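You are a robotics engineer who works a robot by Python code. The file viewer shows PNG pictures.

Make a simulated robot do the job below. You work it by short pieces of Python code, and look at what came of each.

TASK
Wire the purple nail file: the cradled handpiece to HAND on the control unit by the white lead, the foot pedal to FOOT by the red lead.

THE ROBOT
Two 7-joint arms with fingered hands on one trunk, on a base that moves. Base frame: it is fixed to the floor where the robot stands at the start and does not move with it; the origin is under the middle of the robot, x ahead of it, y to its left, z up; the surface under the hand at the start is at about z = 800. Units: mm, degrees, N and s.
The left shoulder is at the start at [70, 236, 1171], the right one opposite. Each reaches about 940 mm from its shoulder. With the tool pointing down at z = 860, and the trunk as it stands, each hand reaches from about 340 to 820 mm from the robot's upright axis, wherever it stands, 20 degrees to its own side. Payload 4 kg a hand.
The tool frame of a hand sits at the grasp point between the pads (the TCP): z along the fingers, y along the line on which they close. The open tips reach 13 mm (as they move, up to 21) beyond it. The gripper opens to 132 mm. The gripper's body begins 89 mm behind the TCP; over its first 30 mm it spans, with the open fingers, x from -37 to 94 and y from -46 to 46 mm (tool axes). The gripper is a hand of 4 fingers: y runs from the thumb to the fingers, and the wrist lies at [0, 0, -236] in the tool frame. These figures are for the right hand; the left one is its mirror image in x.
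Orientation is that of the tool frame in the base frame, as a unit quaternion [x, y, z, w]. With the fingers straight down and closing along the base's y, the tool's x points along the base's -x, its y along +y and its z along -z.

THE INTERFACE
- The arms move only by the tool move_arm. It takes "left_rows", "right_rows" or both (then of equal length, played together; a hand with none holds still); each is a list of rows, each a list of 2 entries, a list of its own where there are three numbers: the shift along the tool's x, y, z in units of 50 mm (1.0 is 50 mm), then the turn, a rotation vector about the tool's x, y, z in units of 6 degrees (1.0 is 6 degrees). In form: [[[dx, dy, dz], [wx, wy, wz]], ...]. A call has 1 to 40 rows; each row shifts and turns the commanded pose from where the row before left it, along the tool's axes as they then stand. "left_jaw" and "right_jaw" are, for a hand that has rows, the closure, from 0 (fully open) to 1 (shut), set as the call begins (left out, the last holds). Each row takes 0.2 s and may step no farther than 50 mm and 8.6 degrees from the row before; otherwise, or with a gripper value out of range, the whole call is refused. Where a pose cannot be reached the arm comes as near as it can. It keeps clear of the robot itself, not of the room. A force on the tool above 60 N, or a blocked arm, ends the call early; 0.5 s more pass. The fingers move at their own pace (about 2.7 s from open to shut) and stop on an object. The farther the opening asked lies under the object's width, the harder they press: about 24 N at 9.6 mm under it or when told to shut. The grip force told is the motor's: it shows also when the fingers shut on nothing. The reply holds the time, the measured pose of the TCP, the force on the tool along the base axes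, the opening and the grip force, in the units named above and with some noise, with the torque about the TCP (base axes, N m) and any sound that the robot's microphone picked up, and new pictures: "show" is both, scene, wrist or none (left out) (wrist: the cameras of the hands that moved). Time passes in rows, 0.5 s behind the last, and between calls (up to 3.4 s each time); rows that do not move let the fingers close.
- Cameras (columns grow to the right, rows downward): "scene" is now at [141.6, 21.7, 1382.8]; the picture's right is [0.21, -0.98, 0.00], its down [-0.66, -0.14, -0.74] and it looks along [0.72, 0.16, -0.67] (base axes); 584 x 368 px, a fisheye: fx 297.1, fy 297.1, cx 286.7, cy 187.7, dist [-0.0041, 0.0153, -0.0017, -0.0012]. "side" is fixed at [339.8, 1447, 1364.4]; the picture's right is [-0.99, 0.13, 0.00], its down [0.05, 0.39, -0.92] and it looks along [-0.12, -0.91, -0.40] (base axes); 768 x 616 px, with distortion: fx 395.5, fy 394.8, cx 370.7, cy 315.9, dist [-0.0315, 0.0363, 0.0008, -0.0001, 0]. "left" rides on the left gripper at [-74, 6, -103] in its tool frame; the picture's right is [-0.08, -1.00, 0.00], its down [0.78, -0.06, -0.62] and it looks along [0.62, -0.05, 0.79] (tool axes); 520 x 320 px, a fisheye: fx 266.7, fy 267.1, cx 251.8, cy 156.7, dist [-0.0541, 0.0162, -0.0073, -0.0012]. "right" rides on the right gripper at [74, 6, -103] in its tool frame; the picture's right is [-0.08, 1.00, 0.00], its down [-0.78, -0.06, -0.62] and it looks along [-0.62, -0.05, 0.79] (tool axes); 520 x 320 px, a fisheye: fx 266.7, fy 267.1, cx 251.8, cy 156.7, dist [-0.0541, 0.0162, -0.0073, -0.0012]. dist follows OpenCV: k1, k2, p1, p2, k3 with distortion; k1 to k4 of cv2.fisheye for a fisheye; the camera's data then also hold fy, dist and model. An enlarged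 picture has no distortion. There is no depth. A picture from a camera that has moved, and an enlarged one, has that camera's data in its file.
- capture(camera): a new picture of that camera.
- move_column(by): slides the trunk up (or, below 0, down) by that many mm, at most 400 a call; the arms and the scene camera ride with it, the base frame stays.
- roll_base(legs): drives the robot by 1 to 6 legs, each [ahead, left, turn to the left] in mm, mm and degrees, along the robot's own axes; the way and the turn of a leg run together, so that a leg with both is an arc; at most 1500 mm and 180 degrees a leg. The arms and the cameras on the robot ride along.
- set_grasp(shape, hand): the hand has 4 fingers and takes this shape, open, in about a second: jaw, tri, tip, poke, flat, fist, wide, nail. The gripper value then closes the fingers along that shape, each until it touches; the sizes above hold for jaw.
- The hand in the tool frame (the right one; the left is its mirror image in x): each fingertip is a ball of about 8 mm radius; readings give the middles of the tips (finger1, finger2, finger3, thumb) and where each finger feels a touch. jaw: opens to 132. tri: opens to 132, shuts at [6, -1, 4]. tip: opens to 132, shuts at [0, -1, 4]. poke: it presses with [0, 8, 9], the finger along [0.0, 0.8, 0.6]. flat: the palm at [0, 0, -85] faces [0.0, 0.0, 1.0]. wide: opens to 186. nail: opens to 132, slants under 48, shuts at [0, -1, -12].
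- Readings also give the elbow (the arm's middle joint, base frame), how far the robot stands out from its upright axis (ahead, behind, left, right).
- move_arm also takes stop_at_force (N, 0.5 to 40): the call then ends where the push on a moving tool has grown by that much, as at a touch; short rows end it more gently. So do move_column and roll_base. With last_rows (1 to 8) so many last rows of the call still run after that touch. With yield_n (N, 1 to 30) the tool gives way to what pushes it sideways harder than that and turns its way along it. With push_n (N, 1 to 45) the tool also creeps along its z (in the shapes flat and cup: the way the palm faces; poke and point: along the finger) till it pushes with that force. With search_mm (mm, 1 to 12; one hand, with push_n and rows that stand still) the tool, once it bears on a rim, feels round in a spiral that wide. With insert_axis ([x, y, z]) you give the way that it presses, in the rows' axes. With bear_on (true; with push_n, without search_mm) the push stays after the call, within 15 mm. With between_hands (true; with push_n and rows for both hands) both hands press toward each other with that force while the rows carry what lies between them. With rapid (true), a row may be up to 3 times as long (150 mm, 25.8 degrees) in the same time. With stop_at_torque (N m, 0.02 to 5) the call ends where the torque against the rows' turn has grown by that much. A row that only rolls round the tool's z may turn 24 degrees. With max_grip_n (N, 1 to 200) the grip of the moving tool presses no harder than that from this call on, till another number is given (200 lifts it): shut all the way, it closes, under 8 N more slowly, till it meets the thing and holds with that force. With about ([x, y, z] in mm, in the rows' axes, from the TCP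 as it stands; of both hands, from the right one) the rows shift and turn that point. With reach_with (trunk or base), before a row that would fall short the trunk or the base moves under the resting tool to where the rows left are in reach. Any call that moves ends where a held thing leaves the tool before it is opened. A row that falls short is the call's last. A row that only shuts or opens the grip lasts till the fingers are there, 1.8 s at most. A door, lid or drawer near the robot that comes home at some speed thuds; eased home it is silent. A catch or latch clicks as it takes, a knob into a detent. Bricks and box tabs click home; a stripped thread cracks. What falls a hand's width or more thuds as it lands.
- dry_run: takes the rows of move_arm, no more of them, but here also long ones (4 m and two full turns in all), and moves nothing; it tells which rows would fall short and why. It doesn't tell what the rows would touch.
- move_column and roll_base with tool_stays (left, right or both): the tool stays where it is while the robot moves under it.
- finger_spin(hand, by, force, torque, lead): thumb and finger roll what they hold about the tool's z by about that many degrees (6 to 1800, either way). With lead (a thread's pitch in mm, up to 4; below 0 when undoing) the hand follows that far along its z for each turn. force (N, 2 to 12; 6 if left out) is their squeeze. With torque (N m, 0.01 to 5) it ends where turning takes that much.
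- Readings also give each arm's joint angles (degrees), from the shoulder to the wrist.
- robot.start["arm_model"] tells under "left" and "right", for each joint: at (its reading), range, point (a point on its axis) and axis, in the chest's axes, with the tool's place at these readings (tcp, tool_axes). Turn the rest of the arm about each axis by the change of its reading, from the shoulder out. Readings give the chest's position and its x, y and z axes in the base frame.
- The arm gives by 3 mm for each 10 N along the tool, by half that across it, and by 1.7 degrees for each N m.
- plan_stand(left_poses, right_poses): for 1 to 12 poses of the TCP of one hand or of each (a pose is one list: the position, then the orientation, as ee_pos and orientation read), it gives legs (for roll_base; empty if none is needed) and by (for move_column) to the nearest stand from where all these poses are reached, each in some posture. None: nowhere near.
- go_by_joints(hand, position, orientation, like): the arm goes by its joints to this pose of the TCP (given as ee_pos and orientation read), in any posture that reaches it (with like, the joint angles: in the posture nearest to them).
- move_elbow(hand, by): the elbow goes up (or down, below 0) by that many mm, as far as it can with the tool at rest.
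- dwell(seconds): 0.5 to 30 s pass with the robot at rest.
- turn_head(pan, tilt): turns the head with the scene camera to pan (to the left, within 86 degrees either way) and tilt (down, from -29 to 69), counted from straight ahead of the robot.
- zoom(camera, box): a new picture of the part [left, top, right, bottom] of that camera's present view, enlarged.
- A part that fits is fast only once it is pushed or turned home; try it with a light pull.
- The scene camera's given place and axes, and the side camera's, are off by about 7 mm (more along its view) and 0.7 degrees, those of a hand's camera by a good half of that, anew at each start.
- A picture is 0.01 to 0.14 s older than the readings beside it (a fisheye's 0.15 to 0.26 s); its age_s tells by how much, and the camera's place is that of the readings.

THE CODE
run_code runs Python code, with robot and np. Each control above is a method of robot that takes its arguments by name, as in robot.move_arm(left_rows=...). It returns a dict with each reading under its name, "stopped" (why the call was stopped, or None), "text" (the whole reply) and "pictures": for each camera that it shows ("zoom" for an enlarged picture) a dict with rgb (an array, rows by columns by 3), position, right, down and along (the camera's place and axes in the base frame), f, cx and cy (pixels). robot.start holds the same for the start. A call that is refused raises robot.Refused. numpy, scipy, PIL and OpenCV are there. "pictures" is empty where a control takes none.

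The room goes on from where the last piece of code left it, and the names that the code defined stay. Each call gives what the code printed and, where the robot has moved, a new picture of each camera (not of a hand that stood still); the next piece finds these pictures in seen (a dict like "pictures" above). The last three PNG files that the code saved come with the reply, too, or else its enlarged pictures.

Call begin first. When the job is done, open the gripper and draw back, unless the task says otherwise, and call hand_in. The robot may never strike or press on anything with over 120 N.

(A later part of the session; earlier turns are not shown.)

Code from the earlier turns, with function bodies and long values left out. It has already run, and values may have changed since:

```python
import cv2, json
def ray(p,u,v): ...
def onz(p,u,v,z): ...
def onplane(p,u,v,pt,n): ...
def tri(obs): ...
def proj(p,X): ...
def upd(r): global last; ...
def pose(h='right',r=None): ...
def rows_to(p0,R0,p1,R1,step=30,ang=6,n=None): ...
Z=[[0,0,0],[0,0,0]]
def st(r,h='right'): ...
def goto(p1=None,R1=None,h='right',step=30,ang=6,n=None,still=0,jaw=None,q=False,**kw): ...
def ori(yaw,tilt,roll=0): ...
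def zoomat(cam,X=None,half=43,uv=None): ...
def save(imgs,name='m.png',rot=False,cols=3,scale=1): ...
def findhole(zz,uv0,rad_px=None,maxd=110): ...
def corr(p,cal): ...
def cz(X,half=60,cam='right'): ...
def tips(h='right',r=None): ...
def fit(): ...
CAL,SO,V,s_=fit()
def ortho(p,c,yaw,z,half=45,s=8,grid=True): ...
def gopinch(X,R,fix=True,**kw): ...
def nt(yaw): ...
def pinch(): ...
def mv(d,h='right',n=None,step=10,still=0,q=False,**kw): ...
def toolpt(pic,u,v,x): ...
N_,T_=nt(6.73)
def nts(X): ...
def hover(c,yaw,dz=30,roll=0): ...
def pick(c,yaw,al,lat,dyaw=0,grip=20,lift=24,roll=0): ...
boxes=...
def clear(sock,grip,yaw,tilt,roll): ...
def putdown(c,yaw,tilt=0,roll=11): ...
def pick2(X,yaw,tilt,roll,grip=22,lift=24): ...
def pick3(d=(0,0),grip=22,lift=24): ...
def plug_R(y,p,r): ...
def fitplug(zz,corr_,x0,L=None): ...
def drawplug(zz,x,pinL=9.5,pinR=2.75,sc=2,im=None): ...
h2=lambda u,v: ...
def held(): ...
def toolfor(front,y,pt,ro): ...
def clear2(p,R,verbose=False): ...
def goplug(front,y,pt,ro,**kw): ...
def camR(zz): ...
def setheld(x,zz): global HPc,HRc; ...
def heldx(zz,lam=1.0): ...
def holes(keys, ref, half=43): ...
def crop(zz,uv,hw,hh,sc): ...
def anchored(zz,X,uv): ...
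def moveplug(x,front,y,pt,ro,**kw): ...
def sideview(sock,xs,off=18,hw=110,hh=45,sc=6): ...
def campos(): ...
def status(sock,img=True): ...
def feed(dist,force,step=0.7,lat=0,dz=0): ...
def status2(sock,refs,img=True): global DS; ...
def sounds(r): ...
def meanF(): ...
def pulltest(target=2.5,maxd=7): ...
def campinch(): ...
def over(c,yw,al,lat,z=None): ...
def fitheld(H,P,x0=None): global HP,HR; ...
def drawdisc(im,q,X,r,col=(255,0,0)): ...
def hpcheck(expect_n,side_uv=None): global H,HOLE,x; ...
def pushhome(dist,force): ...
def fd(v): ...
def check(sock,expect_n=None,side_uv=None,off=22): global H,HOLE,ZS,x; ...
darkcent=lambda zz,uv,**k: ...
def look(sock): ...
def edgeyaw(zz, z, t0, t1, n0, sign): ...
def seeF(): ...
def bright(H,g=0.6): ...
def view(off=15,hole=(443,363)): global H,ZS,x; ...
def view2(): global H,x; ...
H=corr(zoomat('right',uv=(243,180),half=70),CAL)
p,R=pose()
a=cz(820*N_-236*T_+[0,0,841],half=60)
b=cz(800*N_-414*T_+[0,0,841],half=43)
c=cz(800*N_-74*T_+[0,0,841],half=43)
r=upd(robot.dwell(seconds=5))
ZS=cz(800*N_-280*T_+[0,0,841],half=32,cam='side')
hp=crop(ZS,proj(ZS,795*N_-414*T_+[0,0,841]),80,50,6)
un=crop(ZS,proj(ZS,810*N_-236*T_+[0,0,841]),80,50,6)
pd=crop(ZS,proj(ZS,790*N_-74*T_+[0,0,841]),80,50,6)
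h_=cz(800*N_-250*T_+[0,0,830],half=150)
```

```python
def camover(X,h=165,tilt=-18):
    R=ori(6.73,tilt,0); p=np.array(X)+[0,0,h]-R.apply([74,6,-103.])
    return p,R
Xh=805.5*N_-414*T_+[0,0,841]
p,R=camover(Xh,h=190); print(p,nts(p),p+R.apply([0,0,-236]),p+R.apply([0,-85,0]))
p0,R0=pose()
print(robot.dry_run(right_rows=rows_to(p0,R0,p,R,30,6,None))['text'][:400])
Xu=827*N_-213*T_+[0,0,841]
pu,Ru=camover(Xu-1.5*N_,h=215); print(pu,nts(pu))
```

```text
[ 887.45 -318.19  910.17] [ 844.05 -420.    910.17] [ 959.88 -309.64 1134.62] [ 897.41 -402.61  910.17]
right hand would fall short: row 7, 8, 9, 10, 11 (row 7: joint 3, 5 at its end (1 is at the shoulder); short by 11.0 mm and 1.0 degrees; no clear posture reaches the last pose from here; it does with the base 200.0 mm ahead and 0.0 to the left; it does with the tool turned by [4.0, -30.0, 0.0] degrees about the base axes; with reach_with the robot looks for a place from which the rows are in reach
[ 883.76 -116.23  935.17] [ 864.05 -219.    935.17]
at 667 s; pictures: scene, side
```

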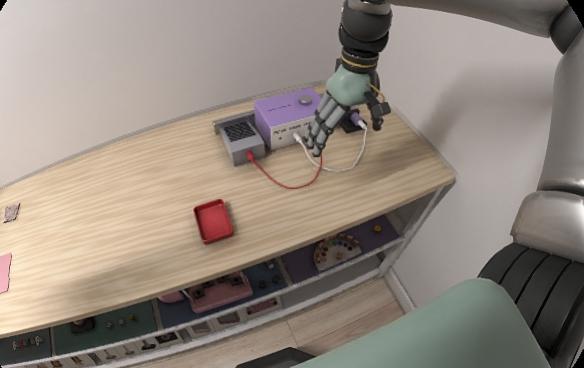

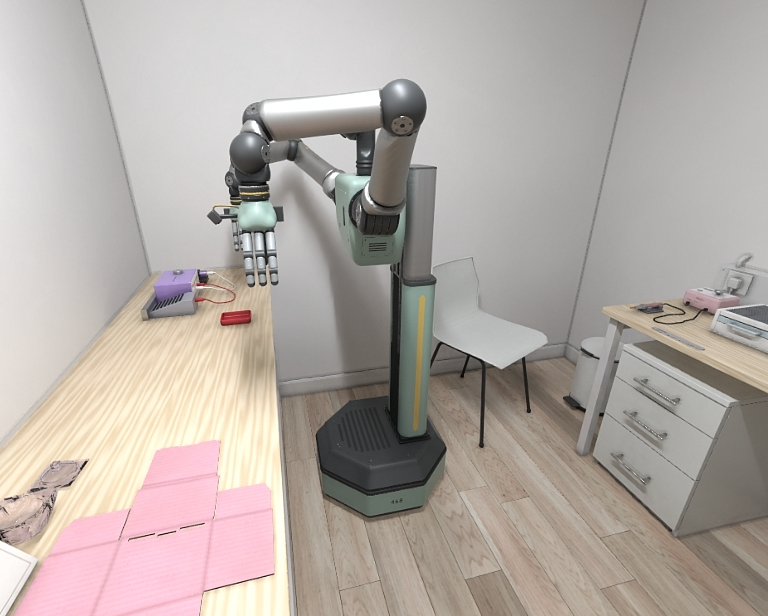

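```python
for yw_,tl in [(-83,0),(-70,0),(-60,0),(-50,0),(-40,0)]:
    R=ori(yw_,tl,0); cam=804*N_-300*T_+[0,0,1045]; p=cam-R.apply([74,6,-103.])
    d=R.inv().apply(Xh-cam); 
    al=np.array([-0.62,-0.05,0.79]); ri=np.array([-0.08,1,0]); dn=np.array([-0.78,-0.06,-0.62])
    th=np.arccos(d@al/np.linalg.norm(d)); v=np.array([d@ri,d@dn]); uv=np.array([252,157])+267*th*v/np.linalg.norm(v)
    print(yw_,p,nts(p),uv,robot.dry_run(right_rows=rows_to(p0,R0,p,R,30,6,None))['text'][:260])
```

```text
-83 [ 836.68 -277.89  942.  ] [ 798.35 -374.03  942.  ] [260.83 124.08] every row is in reach
right fingertips at the last pose, as now bent (base frame): [[908.0, -244.0, 939.0], [911.0, -267.0, 938.0], [910.0, -290.0, 935.0], [762.0, -286.0, 941.0]]
-70 [ 853.29 -275.3   942.  ] [ 815.15 -373.4   942.  ] [237.68 122.4 ] every row is in reach
right fingertips at the last pose, as now bent (base frame): [[915.0, -226.0, 940.0], [923.0, -248.0, 939.0], [928.0, -271.0, 936.0], [783.0, -300.0, 941.0]]
-60 [ 865.42 -270.8   942.  ] [ 827.72 -370.35  942.  ] [216.1  114.49] right hand would fall short: row 12 (row 12: joint 3 at its end (1 is at the shoulder); short by 12.0 mm and 3.0 degrees; another posture of the arm reaches the last pose; with reach_with the robot looks for a place from which the rows are in reach)
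right fing
-50 [ 876.59 -264.26  942.  ] [ 839.58 -365.16  942.  ] [193.9  105.16] right hand would fall short: row 10 (row 10: joint 3 at its end (1 is at the shoulder); short by 22.0 mm and 4.0 degrees; another posture of the arm reaches the last pose; with reach_with the robot looks for a place from which the rows are in reach)
right fing
-40 [ 886.45 -255.87  942.  ] [ 850.35 -357.99  942.  ] [173.01  93.75] right hand would fall short: row 10 (row 10: joint 3 at its end (1 is at the shoulder); short by 30.0 mm and 5.0 degrees; another posture of the arm reaches the last pose; with reach_with the robot looks for a place from which the rows are in reach)
right fing
at 667 s; pictures: scene, side
```

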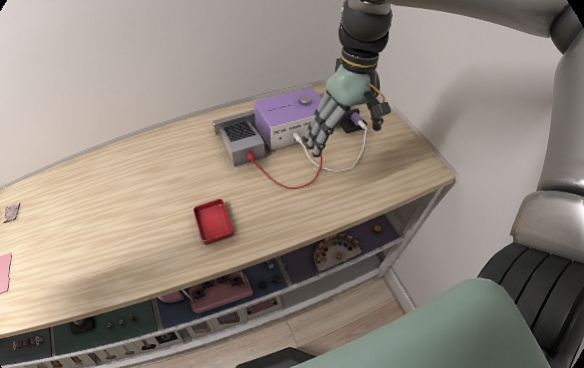

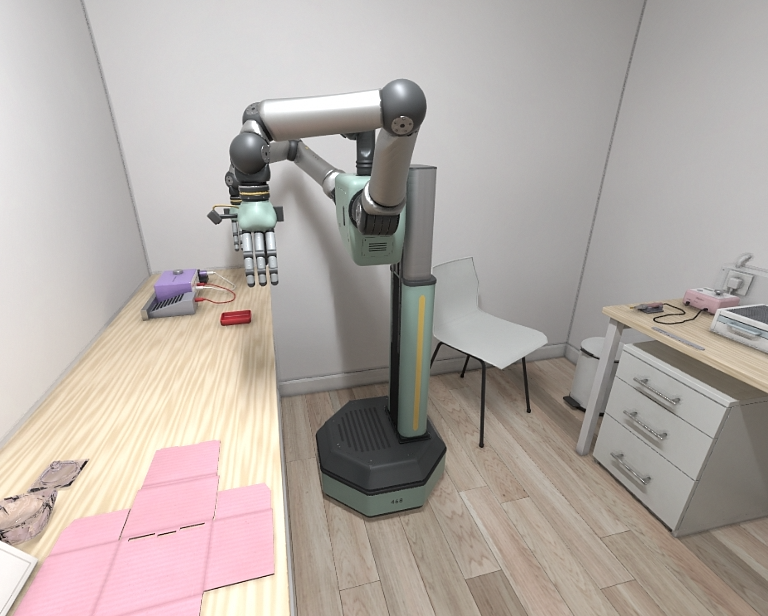

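```python
R=ori(-83,0,0); cam=804*N_-300*T_+[0,0,1048]; p=cam-R.apply([74,6,-103.])
r=goto(p,R,step=15,ang=5,still=3,stop_at_force=3); print(r['right_elbow'],r['right_joint angles'])
upd(robot.dwell(seconds=1))
zz=cz(Xh-8*N_,half=43)
print(nts(zz['position']))
cq=crop(zz,proj(zz,Xh-8*N_),200,150,3)
save([cq])
```

```text
t 678.3 stop None pos [ 837.2 -276.5  946.2] q [0.661, 0.75, 0.001, 0.004] F [-0.4, -0.3, -0.1] open 130.7 gf 0.0
[538.0, -244.3, 1268.3] [109.3, 29.1, -134.2, 40.7, -79.7, 36.6, 96.8]
[ 806.34 -297.97 1048.86]
at 679 s; pictures: scene, right, side, m.png
```

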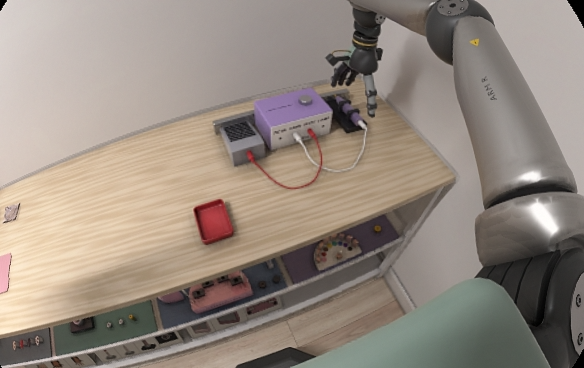

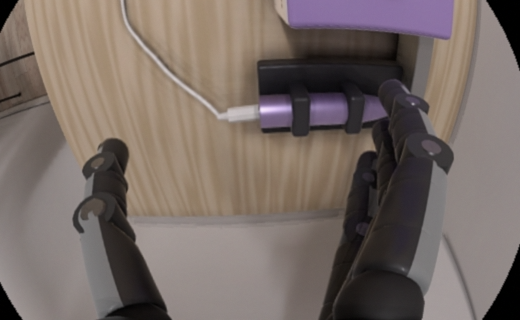

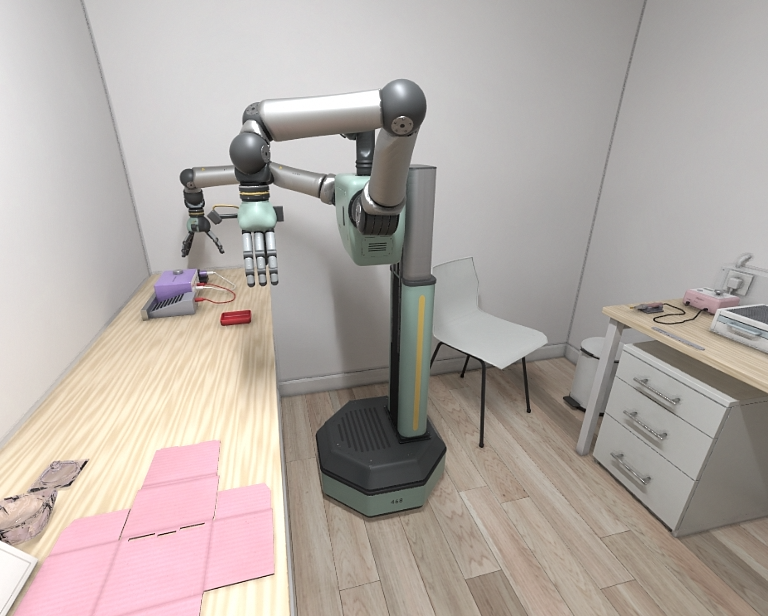

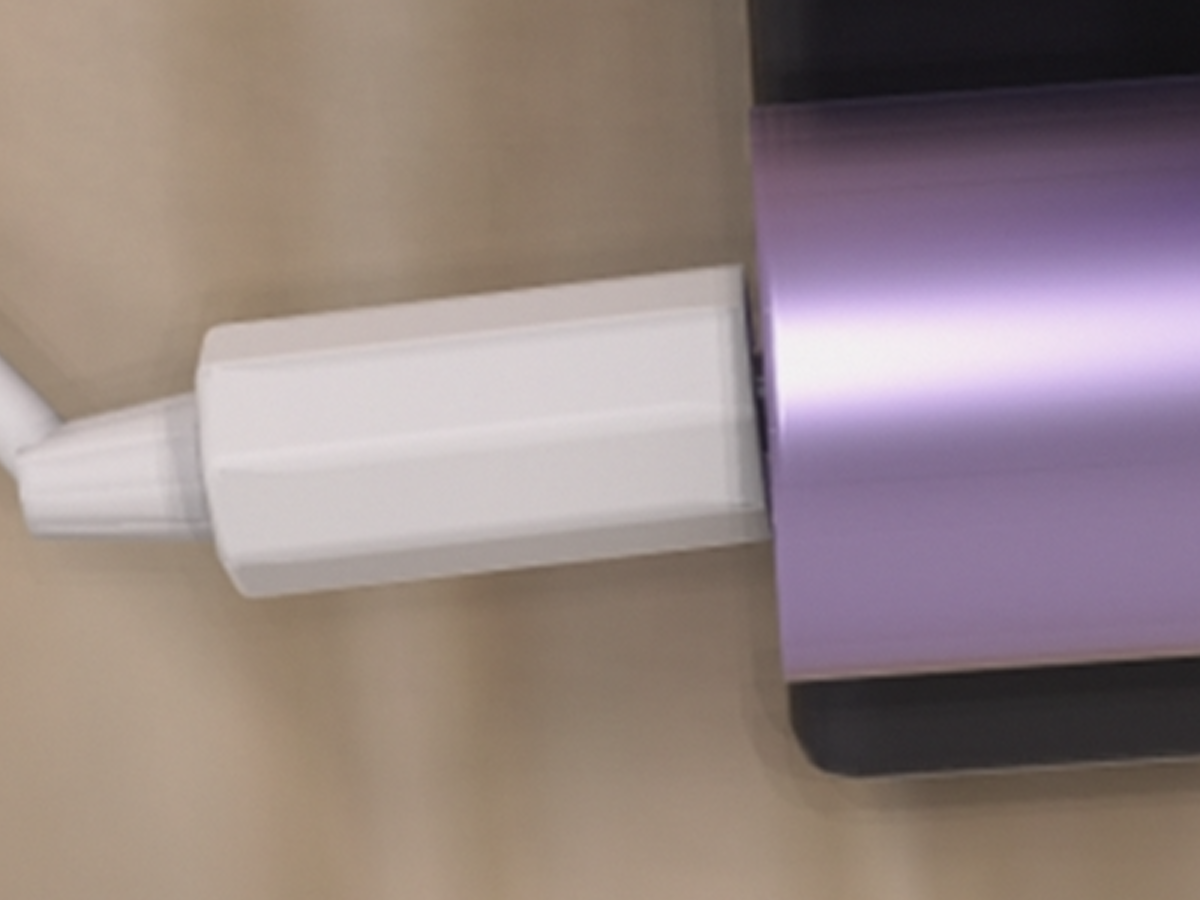

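```python
r=mv([0,0,45],step=12,q=True)
r=goto([600,-120,1040],ori(6.73,0,0),step=18,ang=5,still=2,jaw=0.0,stop_at_force=4); print(r['right_elbow'])
r=upd(robot.dwell(seconds=3)); st(r); print(sounds(r))
ZS=cz(800*N_-240*T_+[0,0,835],half=40,cam='side')
h_=cz(800*N_-250*T_+[0,0,830],half=130)
save([ZS,h_['rgb'][::-1,::-1]],cols=2)
```

```text
t 693.8 stop None pos [ 600.7 -122.1 1043.1] q [-0.059, 0.998, -0.001, -0.004] F [0.0, -0.9, 0.6] open 130.7 gf 0.1
[405.7, -340.3, 1382.5]
t 696.8 stop None pos [ 600.6 -122.  1043.1] q [-0.059, 0.998, -0.001, -0.004] F [0.5, -0.2, -0.3] open 130.7 gf 0.0
{}
at 697 s; pictures: scene, right, side, m.png
```

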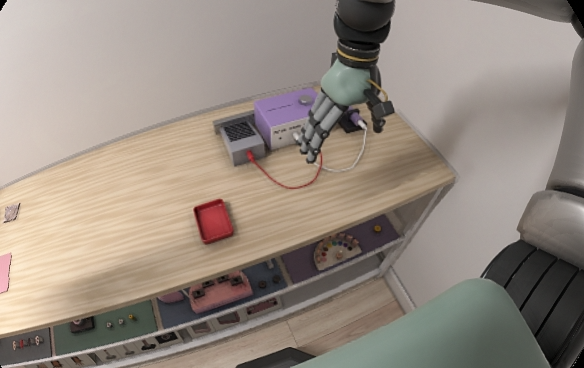

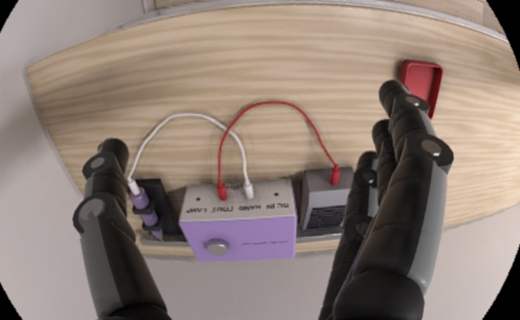

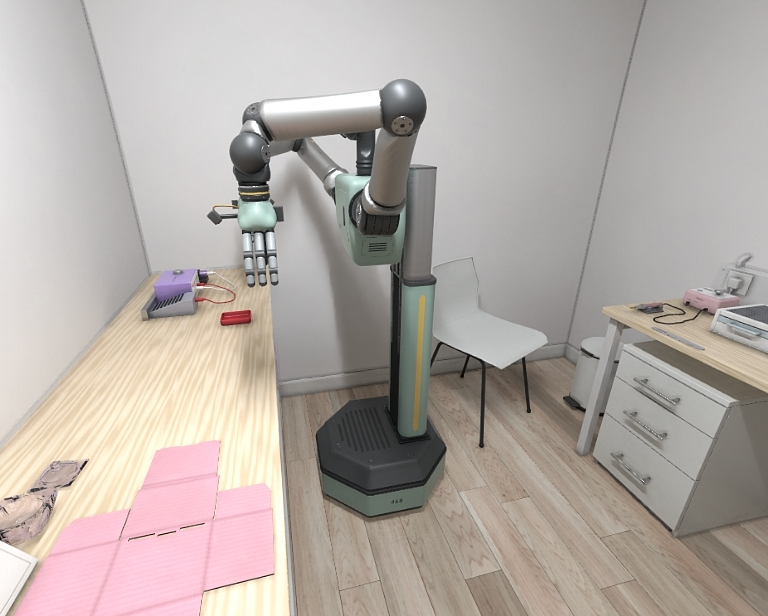

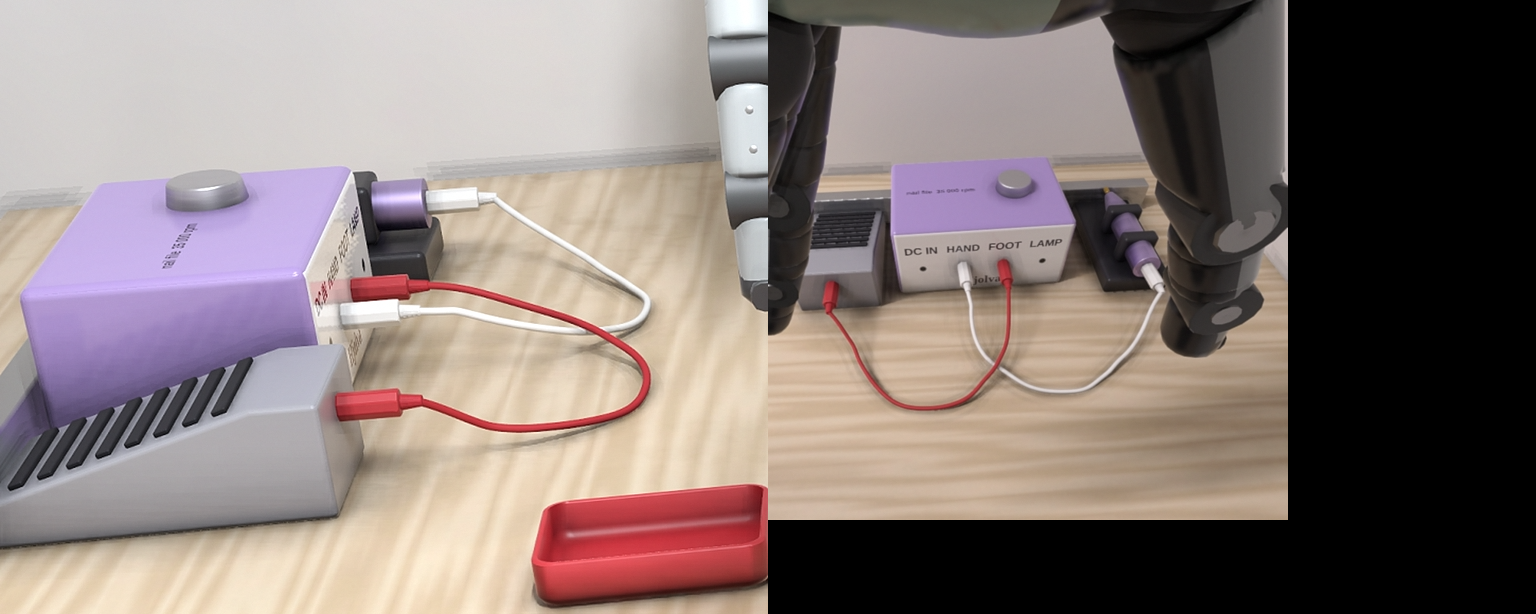

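Request:
hand_in()

```text
Handed in.
```

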